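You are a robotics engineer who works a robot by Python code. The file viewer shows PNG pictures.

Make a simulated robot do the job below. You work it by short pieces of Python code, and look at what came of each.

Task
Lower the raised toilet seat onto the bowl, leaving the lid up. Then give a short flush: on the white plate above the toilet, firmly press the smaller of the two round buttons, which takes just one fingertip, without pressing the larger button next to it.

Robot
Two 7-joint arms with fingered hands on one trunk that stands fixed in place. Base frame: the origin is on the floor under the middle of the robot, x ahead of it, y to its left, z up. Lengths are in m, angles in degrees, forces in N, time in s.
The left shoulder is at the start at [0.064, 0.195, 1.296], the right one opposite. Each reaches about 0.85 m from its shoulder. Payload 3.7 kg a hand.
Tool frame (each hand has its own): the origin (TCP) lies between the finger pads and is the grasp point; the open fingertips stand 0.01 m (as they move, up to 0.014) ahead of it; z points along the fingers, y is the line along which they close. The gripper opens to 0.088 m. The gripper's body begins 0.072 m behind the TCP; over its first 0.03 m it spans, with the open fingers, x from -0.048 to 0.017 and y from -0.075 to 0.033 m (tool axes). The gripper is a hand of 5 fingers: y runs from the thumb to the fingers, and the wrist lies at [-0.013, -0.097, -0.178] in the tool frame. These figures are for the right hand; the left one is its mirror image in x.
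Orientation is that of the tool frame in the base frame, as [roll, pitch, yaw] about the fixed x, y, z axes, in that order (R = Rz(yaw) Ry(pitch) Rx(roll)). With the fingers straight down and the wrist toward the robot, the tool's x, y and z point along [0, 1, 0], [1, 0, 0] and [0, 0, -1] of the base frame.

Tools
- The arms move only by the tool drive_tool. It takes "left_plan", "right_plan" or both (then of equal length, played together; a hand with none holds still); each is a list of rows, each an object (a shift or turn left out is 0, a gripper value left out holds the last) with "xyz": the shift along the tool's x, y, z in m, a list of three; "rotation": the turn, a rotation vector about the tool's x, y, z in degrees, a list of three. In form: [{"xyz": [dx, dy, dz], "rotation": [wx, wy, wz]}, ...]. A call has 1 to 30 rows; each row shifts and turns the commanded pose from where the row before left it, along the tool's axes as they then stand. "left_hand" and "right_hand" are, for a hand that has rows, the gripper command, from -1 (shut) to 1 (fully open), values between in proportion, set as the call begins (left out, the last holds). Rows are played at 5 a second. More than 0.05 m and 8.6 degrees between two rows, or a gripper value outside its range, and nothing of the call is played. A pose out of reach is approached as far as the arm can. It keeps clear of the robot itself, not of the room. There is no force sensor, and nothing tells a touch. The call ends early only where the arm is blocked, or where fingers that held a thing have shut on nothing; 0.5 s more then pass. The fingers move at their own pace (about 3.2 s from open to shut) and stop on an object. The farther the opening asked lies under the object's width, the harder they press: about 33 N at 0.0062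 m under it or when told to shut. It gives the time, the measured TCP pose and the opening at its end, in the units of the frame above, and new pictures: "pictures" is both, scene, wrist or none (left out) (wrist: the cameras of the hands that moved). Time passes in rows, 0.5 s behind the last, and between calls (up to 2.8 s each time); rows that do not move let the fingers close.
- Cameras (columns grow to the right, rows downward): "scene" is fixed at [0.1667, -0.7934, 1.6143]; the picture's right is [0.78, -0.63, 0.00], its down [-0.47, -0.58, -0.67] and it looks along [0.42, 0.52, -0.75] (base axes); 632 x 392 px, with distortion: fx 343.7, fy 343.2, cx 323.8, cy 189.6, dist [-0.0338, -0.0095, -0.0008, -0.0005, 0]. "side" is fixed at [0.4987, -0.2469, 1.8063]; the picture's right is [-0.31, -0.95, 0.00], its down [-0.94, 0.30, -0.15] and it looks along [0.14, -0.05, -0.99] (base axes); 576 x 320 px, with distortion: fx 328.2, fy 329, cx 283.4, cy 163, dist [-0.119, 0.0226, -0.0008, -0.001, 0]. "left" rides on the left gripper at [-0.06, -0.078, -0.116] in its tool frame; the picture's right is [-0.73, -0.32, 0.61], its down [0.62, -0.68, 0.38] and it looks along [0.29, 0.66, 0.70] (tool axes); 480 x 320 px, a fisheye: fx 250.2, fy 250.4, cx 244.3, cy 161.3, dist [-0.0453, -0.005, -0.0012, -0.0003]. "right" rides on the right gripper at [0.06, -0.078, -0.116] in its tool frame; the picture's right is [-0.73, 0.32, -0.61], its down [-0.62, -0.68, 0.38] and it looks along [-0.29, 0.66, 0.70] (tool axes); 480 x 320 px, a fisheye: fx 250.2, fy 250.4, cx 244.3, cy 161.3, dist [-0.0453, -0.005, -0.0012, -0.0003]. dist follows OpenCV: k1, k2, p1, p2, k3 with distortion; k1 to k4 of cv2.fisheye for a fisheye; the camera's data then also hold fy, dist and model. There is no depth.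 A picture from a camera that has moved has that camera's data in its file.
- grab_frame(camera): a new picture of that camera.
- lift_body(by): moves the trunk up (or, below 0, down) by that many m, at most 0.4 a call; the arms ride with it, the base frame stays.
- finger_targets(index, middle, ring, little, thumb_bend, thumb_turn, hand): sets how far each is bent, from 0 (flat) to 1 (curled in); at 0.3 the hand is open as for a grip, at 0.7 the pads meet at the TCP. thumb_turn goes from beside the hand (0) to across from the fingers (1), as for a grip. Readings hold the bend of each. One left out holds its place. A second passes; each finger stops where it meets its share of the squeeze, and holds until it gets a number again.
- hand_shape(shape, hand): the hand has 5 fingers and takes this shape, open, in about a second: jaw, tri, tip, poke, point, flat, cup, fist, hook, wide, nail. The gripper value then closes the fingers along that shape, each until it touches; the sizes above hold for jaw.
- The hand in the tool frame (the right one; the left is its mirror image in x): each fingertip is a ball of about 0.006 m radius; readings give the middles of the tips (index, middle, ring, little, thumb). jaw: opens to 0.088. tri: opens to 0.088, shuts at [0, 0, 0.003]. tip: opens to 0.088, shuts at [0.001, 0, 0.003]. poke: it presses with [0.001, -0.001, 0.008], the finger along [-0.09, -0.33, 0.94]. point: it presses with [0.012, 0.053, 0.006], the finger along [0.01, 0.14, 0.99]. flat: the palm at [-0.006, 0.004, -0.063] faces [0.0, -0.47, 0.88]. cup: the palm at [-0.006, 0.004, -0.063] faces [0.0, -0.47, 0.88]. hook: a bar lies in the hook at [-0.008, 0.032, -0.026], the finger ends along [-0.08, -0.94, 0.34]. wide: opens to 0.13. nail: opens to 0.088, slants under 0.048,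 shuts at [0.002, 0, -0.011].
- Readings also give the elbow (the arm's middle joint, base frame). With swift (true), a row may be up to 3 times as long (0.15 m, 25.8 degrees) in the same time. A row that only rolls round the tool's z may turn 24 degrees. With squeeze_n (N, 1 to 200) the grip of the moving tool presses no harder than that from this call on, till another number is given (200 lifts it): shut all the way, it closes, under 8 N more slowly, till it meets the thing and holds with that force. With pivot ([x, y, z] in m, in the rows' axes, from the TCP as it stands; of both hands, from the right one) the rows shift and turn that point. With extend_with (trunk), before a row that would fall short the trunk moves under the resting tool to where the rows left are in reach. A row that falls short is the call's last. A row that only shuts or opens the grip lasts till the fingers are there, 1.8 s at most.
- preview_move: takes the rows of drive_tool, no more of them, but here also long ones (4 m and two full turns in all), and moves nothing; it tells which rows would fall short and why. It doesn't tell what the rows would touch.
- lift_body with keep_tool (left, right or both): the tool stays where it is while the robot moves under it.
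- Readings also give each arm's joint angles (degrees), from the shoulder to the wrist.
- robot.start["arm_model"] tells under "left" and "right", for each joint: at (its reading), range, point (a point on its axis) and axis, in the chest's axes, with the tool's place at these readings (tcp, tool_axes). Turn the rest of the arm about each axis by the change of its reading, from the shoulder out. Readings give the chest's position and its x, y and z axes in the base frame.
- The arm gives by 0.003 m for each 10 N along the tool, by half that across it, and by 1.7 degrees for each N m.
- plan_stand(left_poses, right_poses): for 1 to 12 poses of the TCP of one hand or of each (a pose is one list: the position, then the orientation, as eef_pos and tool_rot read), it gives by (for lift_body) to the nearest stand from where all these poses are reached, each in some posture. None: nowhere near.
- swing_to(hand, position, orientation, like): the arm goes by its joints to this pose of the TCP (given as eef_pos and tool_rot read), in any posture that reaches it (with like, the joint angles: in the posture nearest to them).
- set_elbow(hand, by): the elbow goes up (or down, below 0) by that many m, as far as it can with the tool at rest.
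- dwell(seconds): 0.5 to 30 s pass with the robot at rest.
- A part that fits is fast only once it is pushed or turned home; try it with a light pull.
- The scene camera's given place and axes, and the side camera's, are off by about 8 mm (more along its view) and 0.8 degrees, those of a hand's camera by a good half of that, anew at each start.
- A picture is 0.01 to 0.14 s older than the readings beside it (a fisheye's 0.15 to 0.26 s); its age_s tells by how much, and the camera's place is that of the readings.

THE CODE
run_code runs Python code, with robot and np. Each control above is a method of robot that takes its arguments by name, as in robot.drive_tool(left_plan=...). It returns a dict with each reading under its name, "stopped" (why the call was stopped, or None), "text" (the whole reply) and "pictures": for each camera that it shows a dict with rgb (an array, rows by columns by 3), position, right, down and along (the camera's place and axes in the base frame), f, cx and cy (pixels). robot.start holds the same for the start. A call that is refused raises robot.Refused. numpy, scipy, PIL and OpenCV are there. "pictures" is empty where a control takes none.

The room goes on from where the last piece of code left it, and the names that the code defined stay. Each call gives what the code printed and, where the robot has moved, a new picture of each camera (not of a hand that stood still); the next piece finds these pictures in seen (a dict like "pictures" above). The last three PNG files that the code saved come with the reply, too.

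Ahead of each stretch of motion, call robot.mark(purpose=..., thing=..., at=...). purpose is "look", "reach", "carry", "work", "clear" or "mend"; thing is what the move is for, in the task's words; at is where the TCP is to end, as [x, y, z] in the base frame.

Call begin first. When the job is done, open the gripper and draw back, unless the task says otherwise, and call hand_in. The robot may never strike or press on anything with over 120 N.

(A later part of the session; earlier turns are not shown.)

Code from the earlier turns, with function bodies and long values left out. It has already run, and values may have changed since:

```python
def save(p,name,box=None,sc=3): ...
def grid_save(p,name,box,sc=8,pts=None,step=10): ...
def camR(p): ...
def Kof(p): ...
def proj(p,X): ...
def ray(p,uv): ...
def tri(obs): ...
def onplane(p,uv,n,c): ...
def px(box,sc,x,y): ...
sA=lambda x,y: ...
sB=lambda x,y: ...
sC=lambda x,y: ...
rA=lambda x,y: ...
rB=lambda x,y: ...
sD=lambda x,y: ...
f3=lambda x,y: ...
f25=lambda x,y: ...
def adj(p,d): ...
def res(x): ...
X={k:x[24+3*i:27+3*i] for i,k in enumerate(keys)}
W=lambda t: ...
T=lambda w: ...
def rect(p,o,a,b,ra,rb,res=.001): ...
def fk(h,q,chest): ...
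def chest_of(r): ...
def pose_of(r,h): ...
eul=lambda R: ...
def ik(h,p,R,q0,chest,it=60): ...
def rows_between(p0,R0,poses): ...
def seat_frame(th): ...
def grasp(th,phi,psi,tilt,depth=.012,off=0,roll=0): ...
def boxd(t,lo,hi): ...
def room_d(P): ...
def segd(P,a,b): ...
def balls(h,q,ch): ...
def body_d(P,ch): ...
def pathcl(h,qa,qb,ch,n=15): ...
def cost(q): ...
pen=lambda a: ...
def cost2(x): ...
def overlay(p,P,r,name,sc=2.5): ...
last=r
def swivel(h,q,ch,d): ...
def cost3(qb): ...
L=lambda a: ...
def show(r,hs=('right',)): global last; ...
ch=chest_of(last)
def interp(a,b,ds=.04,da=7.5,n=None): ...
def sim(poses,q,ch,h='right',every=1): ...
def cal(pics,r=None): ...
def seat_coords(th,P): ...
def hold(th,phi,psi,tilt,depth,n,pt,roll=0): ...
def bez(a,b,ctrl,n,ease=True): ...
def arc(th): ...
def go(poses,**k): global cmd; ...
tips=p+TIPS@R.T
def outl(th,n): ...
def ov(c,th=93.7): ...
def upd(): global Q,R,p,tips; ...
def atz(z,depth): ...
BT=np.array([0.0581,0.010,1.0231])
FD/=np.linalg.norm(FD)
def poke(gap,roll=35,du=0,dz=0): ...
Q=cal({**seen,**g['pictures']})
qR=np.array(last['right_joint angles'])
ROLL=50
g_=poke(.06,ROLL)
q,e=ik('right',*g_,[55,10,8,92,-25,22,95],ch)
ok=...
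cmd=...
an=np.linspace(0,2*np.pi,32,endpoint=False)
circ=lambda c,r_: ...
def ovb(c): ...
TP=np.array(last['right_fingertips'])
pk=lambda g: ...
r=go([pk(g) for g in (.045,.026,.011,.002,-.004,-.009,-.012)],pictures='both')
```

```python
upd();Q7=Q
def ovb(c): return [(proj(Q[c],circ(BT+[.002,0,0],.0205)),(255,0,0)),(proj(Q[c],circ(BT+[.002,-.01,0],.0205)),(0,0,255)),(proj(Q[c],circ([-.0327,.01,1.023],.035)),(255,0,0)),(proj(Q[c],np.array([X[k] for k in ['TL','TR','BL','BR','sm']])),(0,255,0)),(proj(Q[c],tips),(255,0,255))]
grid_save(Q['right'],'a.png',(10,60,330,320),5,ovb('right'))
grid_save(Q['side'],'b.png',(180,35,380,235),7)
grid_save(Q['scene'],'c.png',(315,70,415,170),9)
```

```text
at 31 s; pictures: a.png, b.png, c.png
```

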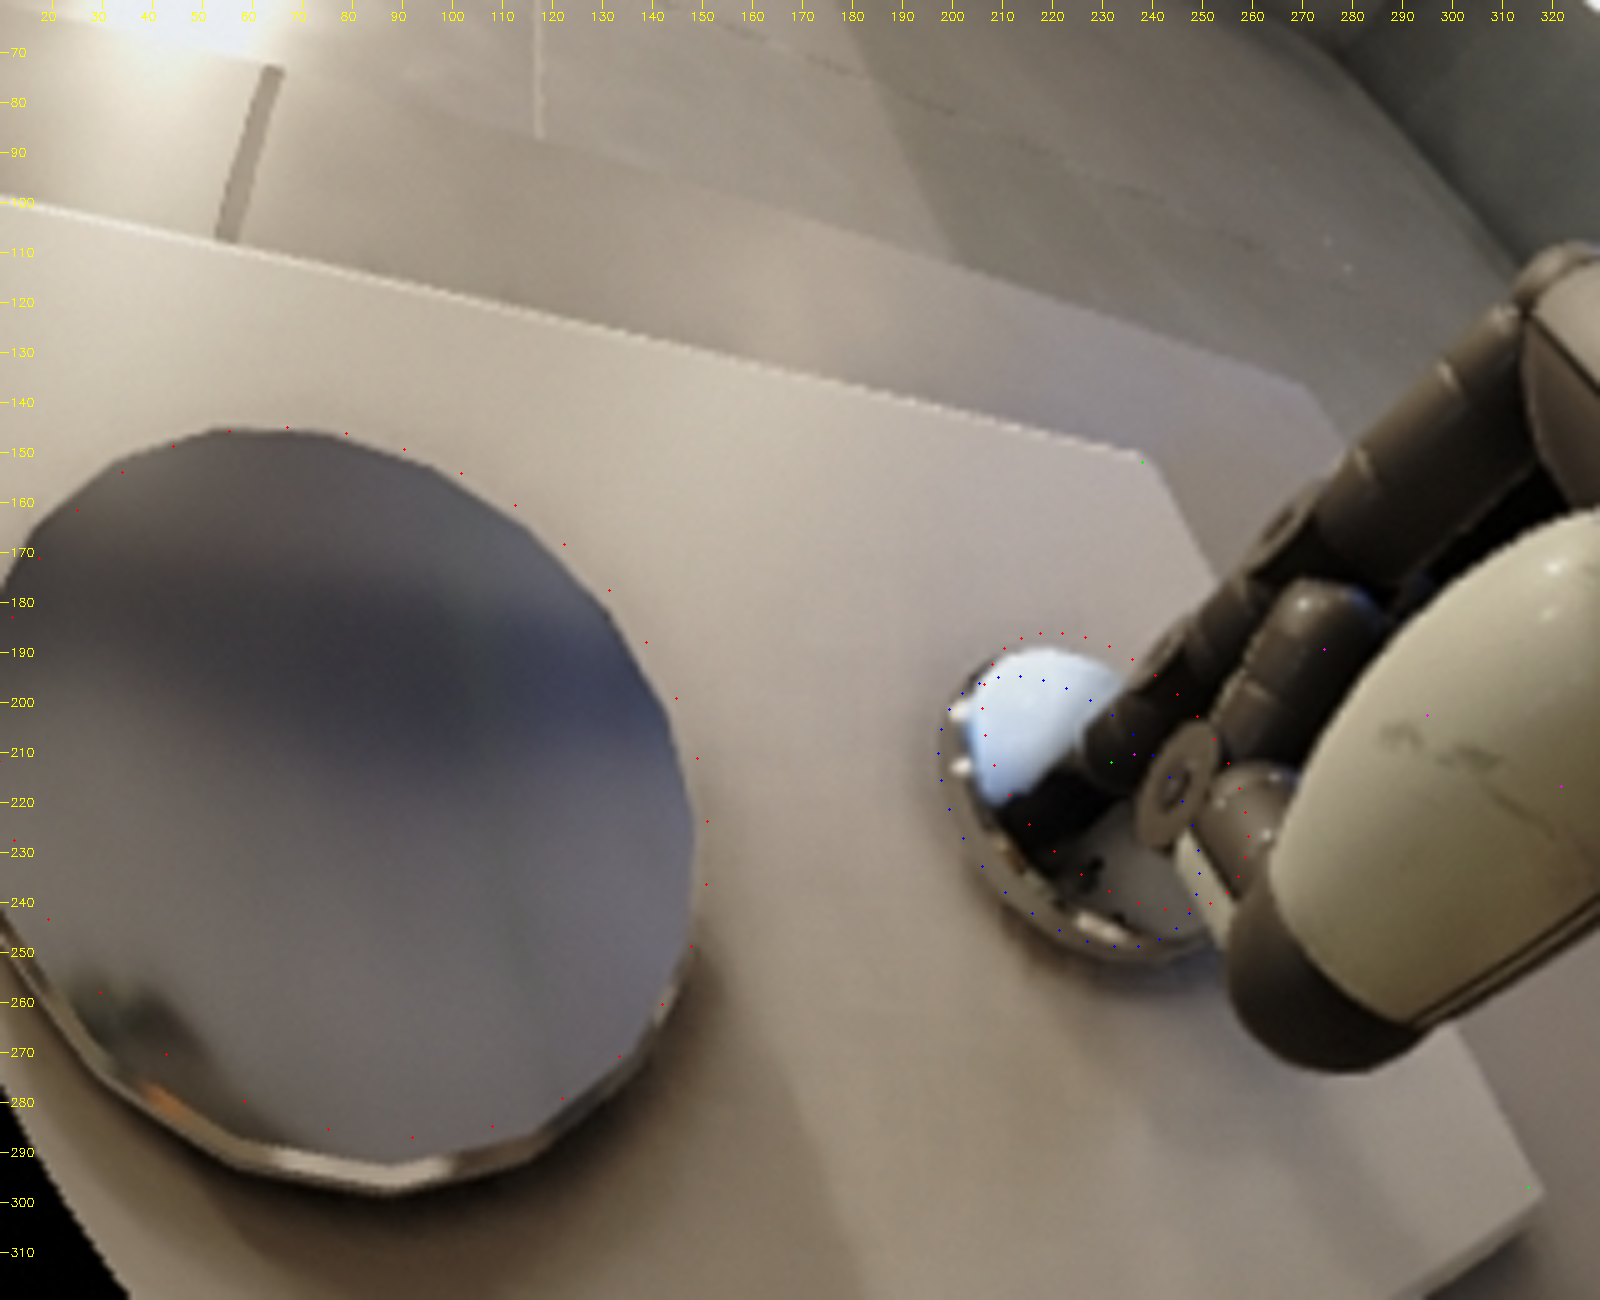

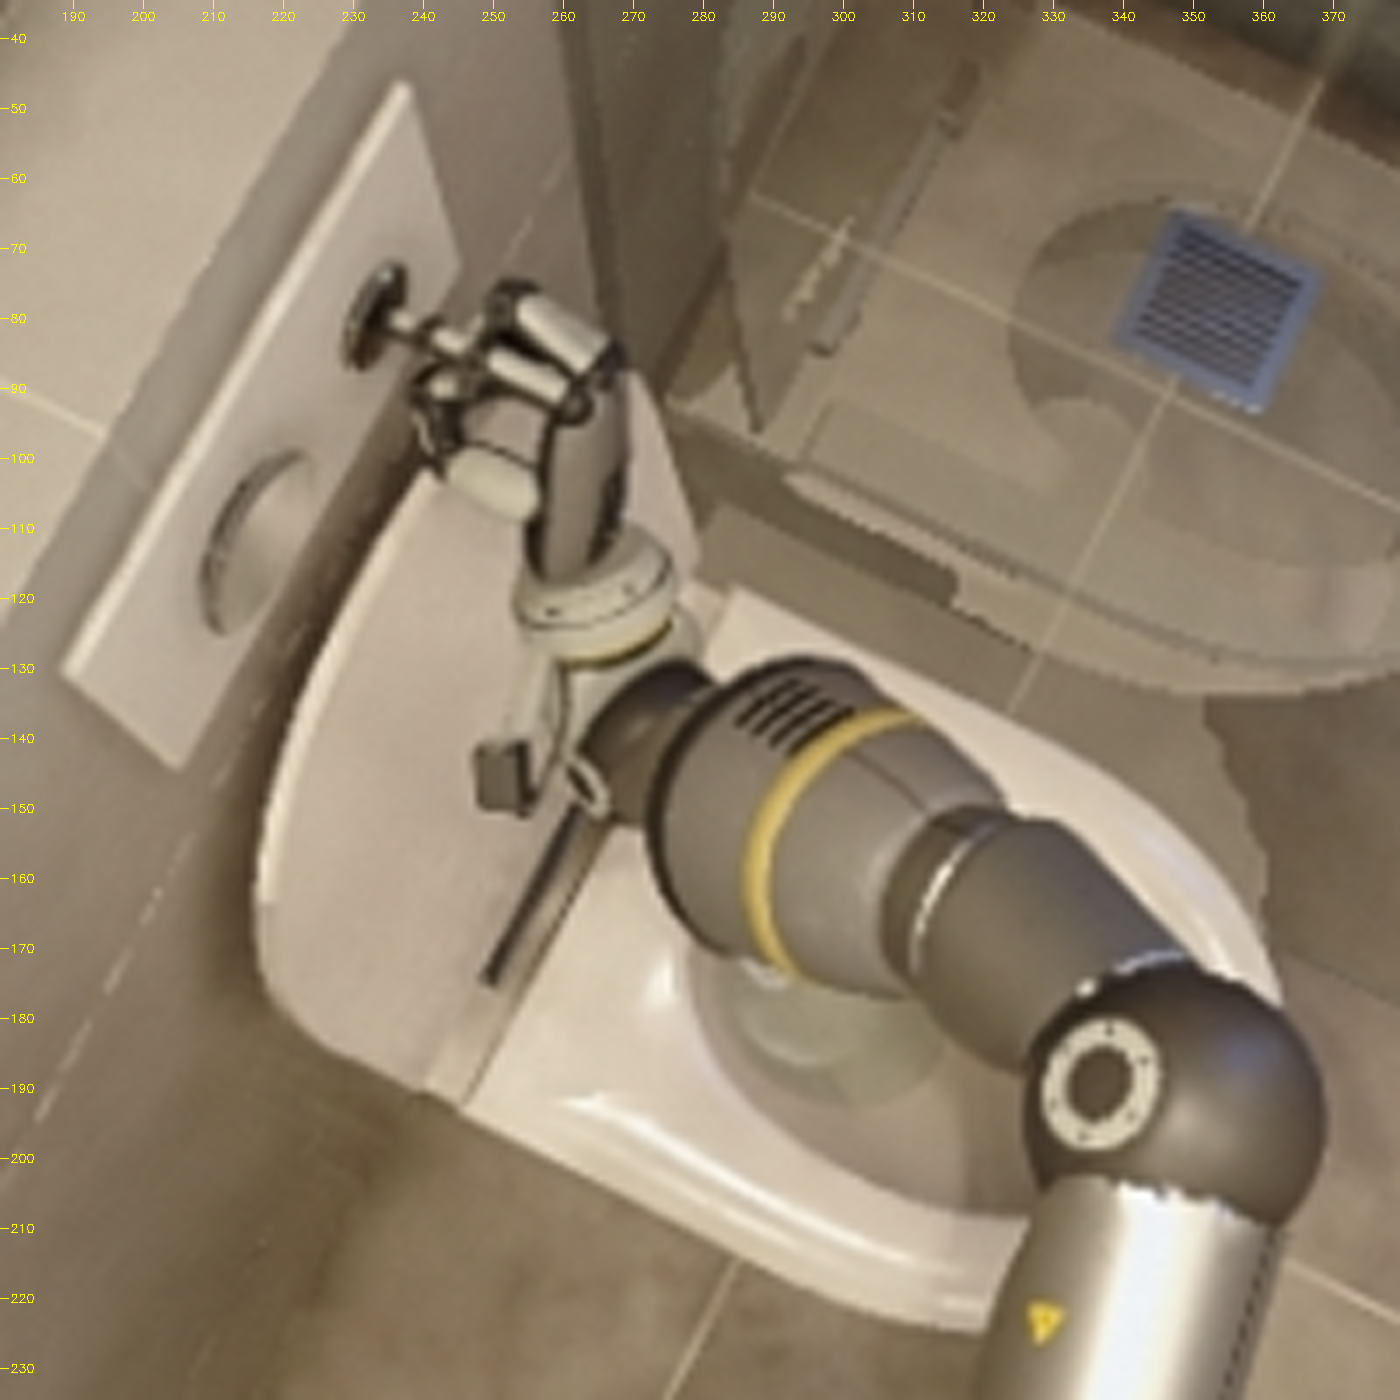

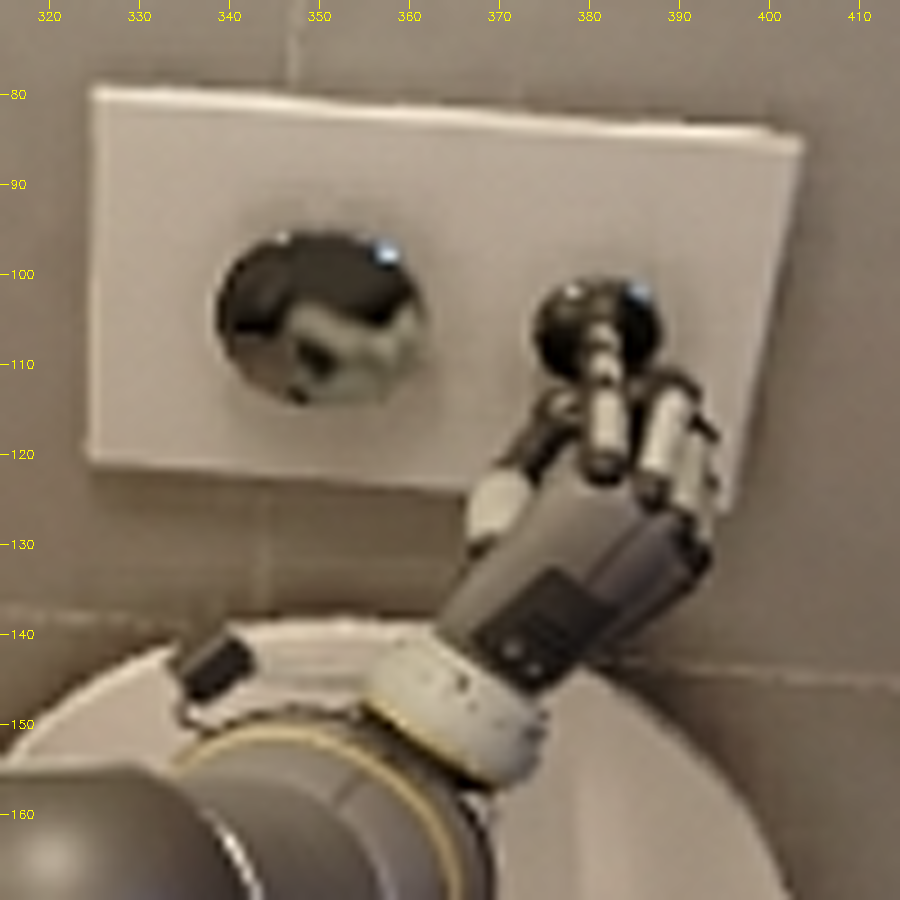

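```python
r=go([pk(-.0155)])
back=[pk(g) for g in (-.005,.015,.045,.08,.11,.13)]
robot.mark(purpose='clear',thing='smaller flush button',at=L(back[-1][0]))
r=go(back,pictures='scene');save(r['pictures']['scene'],'a.png',sc=2)
if r['stopped'] is None and T(r['right_eef_pos'])[1]>.13:
    r=robot.hand_shape(shape='jaw',hand='right');show(r)
```

```text
t 31.9 stopped None
right_eef_pos: [0.8414, -0.2359, 1.0234]
right_tool_rot: [65.8, -37.8, 141.5]
right_opening: 0.0
right_shape: poke
right_bend: [0.72, 0.93, 0.95, 0.96, 1.0, 1.0]
right_fingertips: [[0.0019, -0.0022, 0.0022], [-0.0069, -0.0036, -0.0388], [-0.0213, -0.0057, -0.0461], [-0.0311, -0.0082, -0.0515], [0.0057, -0.003, -0.0354]]
right_joint angles: [-51.7, 141.1, 44.7, 80.4, 125.4, 89.4, 34.7]
right_elbow: [0.4872, -0.3893, 1.0854]
right joints allow a turn about the tool's z of: [180.0, -360.0]
trunk travel left (down, up): [-0.113, 0.303]
chest position: [0.1964, -0.0007, 1.0965]
chest axes: [[0.8294, 0.0008, -0.5587], [0.0001, 1.0, 0.0015], [0.5587, -0.0013, 0.8294]]
right T tcp [0.0635 0.015  1.0234] tips [[0.061, 0.0123, 1.0237], [0.0611, 0.0494, 1.004], [0.07, 0.0542, 0.9913], [0.0754, 0.0575, 0.9817], [0.052, 0.0476, 1.0133]]
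clear [ 0.361  0.367  0.362  0.331  0.245  0.231  0.202  0.164  0.134  0.109  0.066  0.031  0.015 -0.003 -0.025  0.066]
err T [0.0015 0.0126 0.0014] [-0.8421  0.0429 -0.2087]
t 33.5 stopped None
right_eef_pos: [0.7459, -0.329, 1.0219]
right_tool_rot: [66.6, -38.1, 141.4]
right_opening: 0.0
right_shape: poke
right_bend: [0.71, 0.93, 0.95, 0.96, 1.0, 1.0]
right_fingertips: [[0.0021, -0.0003, 0.0015], [-0.0069, -0.0036, -0.0388], [-0.0213, -0.0057, -0.0461], [-0.0311, -0.0082, -0.0515], [0.0057, -0.003, -0.0354]]
right_joint angles: [-43.7, 120.1, 36.4, 98.0, 112.7, 90.8, 35.9]
right_elbow: [0.398, -0.4736, 1.0983]
right joints allow a turn about the tool's z of: [170.0, -240.0]
trunk travel left (down, up): [-0.113, 0.303]
chest position: [0.1985, -0.0003, 1.0961]
chest axes: [[0.8279, 0.0001, -0.5609], [0.0, 1.0, 0.0001], [0.5609, 0.0, 0.8279]]
right T tcp [0.0618 0.1484 1.0219] tips [[0.0602, 0.147, 1.0234], [0.0595, 0.183, 1.0029], [0.0685, 0.1879, 0.9902], [0.0739, 0.1913, 0.9807], [0.0505, 0.1811, 1.0122]]
clear [0.359 0.396 0.415 0.333 0.246 0.232 0.204 0.188 0.183 0.192 0.163 0.131 0.101 0.09  0.109 0.201]
err T [-0.0002  0.0004 -0.0001] [-0.1038 -0.1498  0.0351]
t 34.4 stopped None
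right_eef_pos: [0.7464, -0.3286, 1.022]
right_tool_rot: [66.6, -38.1, 141.3]
right_opening: 0.0815
right_shape: jaw
right_bend: [0.32, 0.33, 0.35, 0.42, 0.33, 0.97]
right_fingertips: [[0.0048, 0.0469, 0.0032], [-0.0094, 0.0461, 0.0036], [-0.0229, 0.0444, 0.0003], [-0.0365, 0.0391, -0.0119], [0.0001, -0.0472, 0.002]]
right_joint angles: [-43.8, 120.2, 36.5, 97.9, 112.7, 90.9, 35.9]
right_elbow: [0.3995, -0.4731, 1.1026]
trunk travel left (down, up): [-0.113, 0.303]
chest position: [0.1986, -0.0003, 1.0961]
chest axes: [[0.8279, 0.0, -0.5609], [0.0, 1.0, 0.0], [0.5609, 0.0, 0.8279]]
right T tcp [0.0619 0.1477 1.022 ] tips [[0.087, 0.1607, 1.0598], [0.0977, 0.1589, 1.0506], [0.1068, 0.1602, 1.04], [0.1124, 0.1687, 1.024], [0.0335, 0.1301, 0.9886]]
clear [0.359 0.396 0.414 0.333 0.246 0.232 0.203 0.188 0.183 0.192 0.163 0.131 0.1   0.09  0.109 0.201]
at 34 s; pictures: scene, right, side, a.png
```

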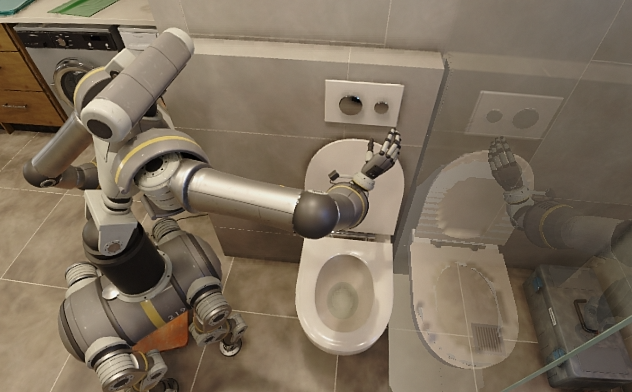

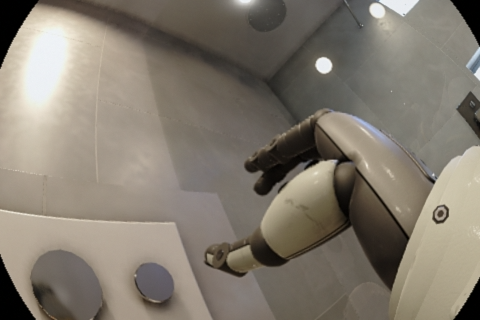

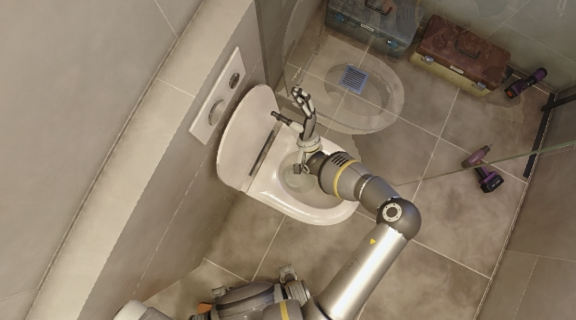

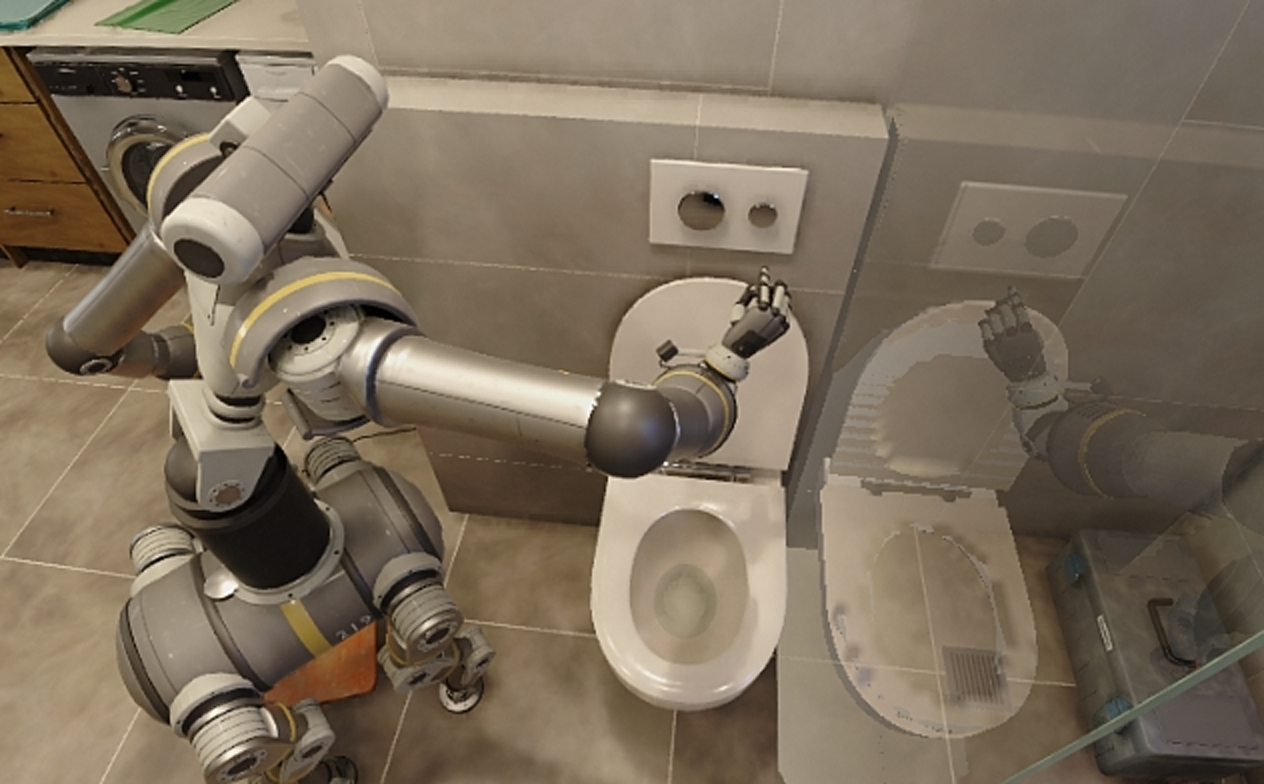

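Request:
hand_in()

```text
Handed in.
```

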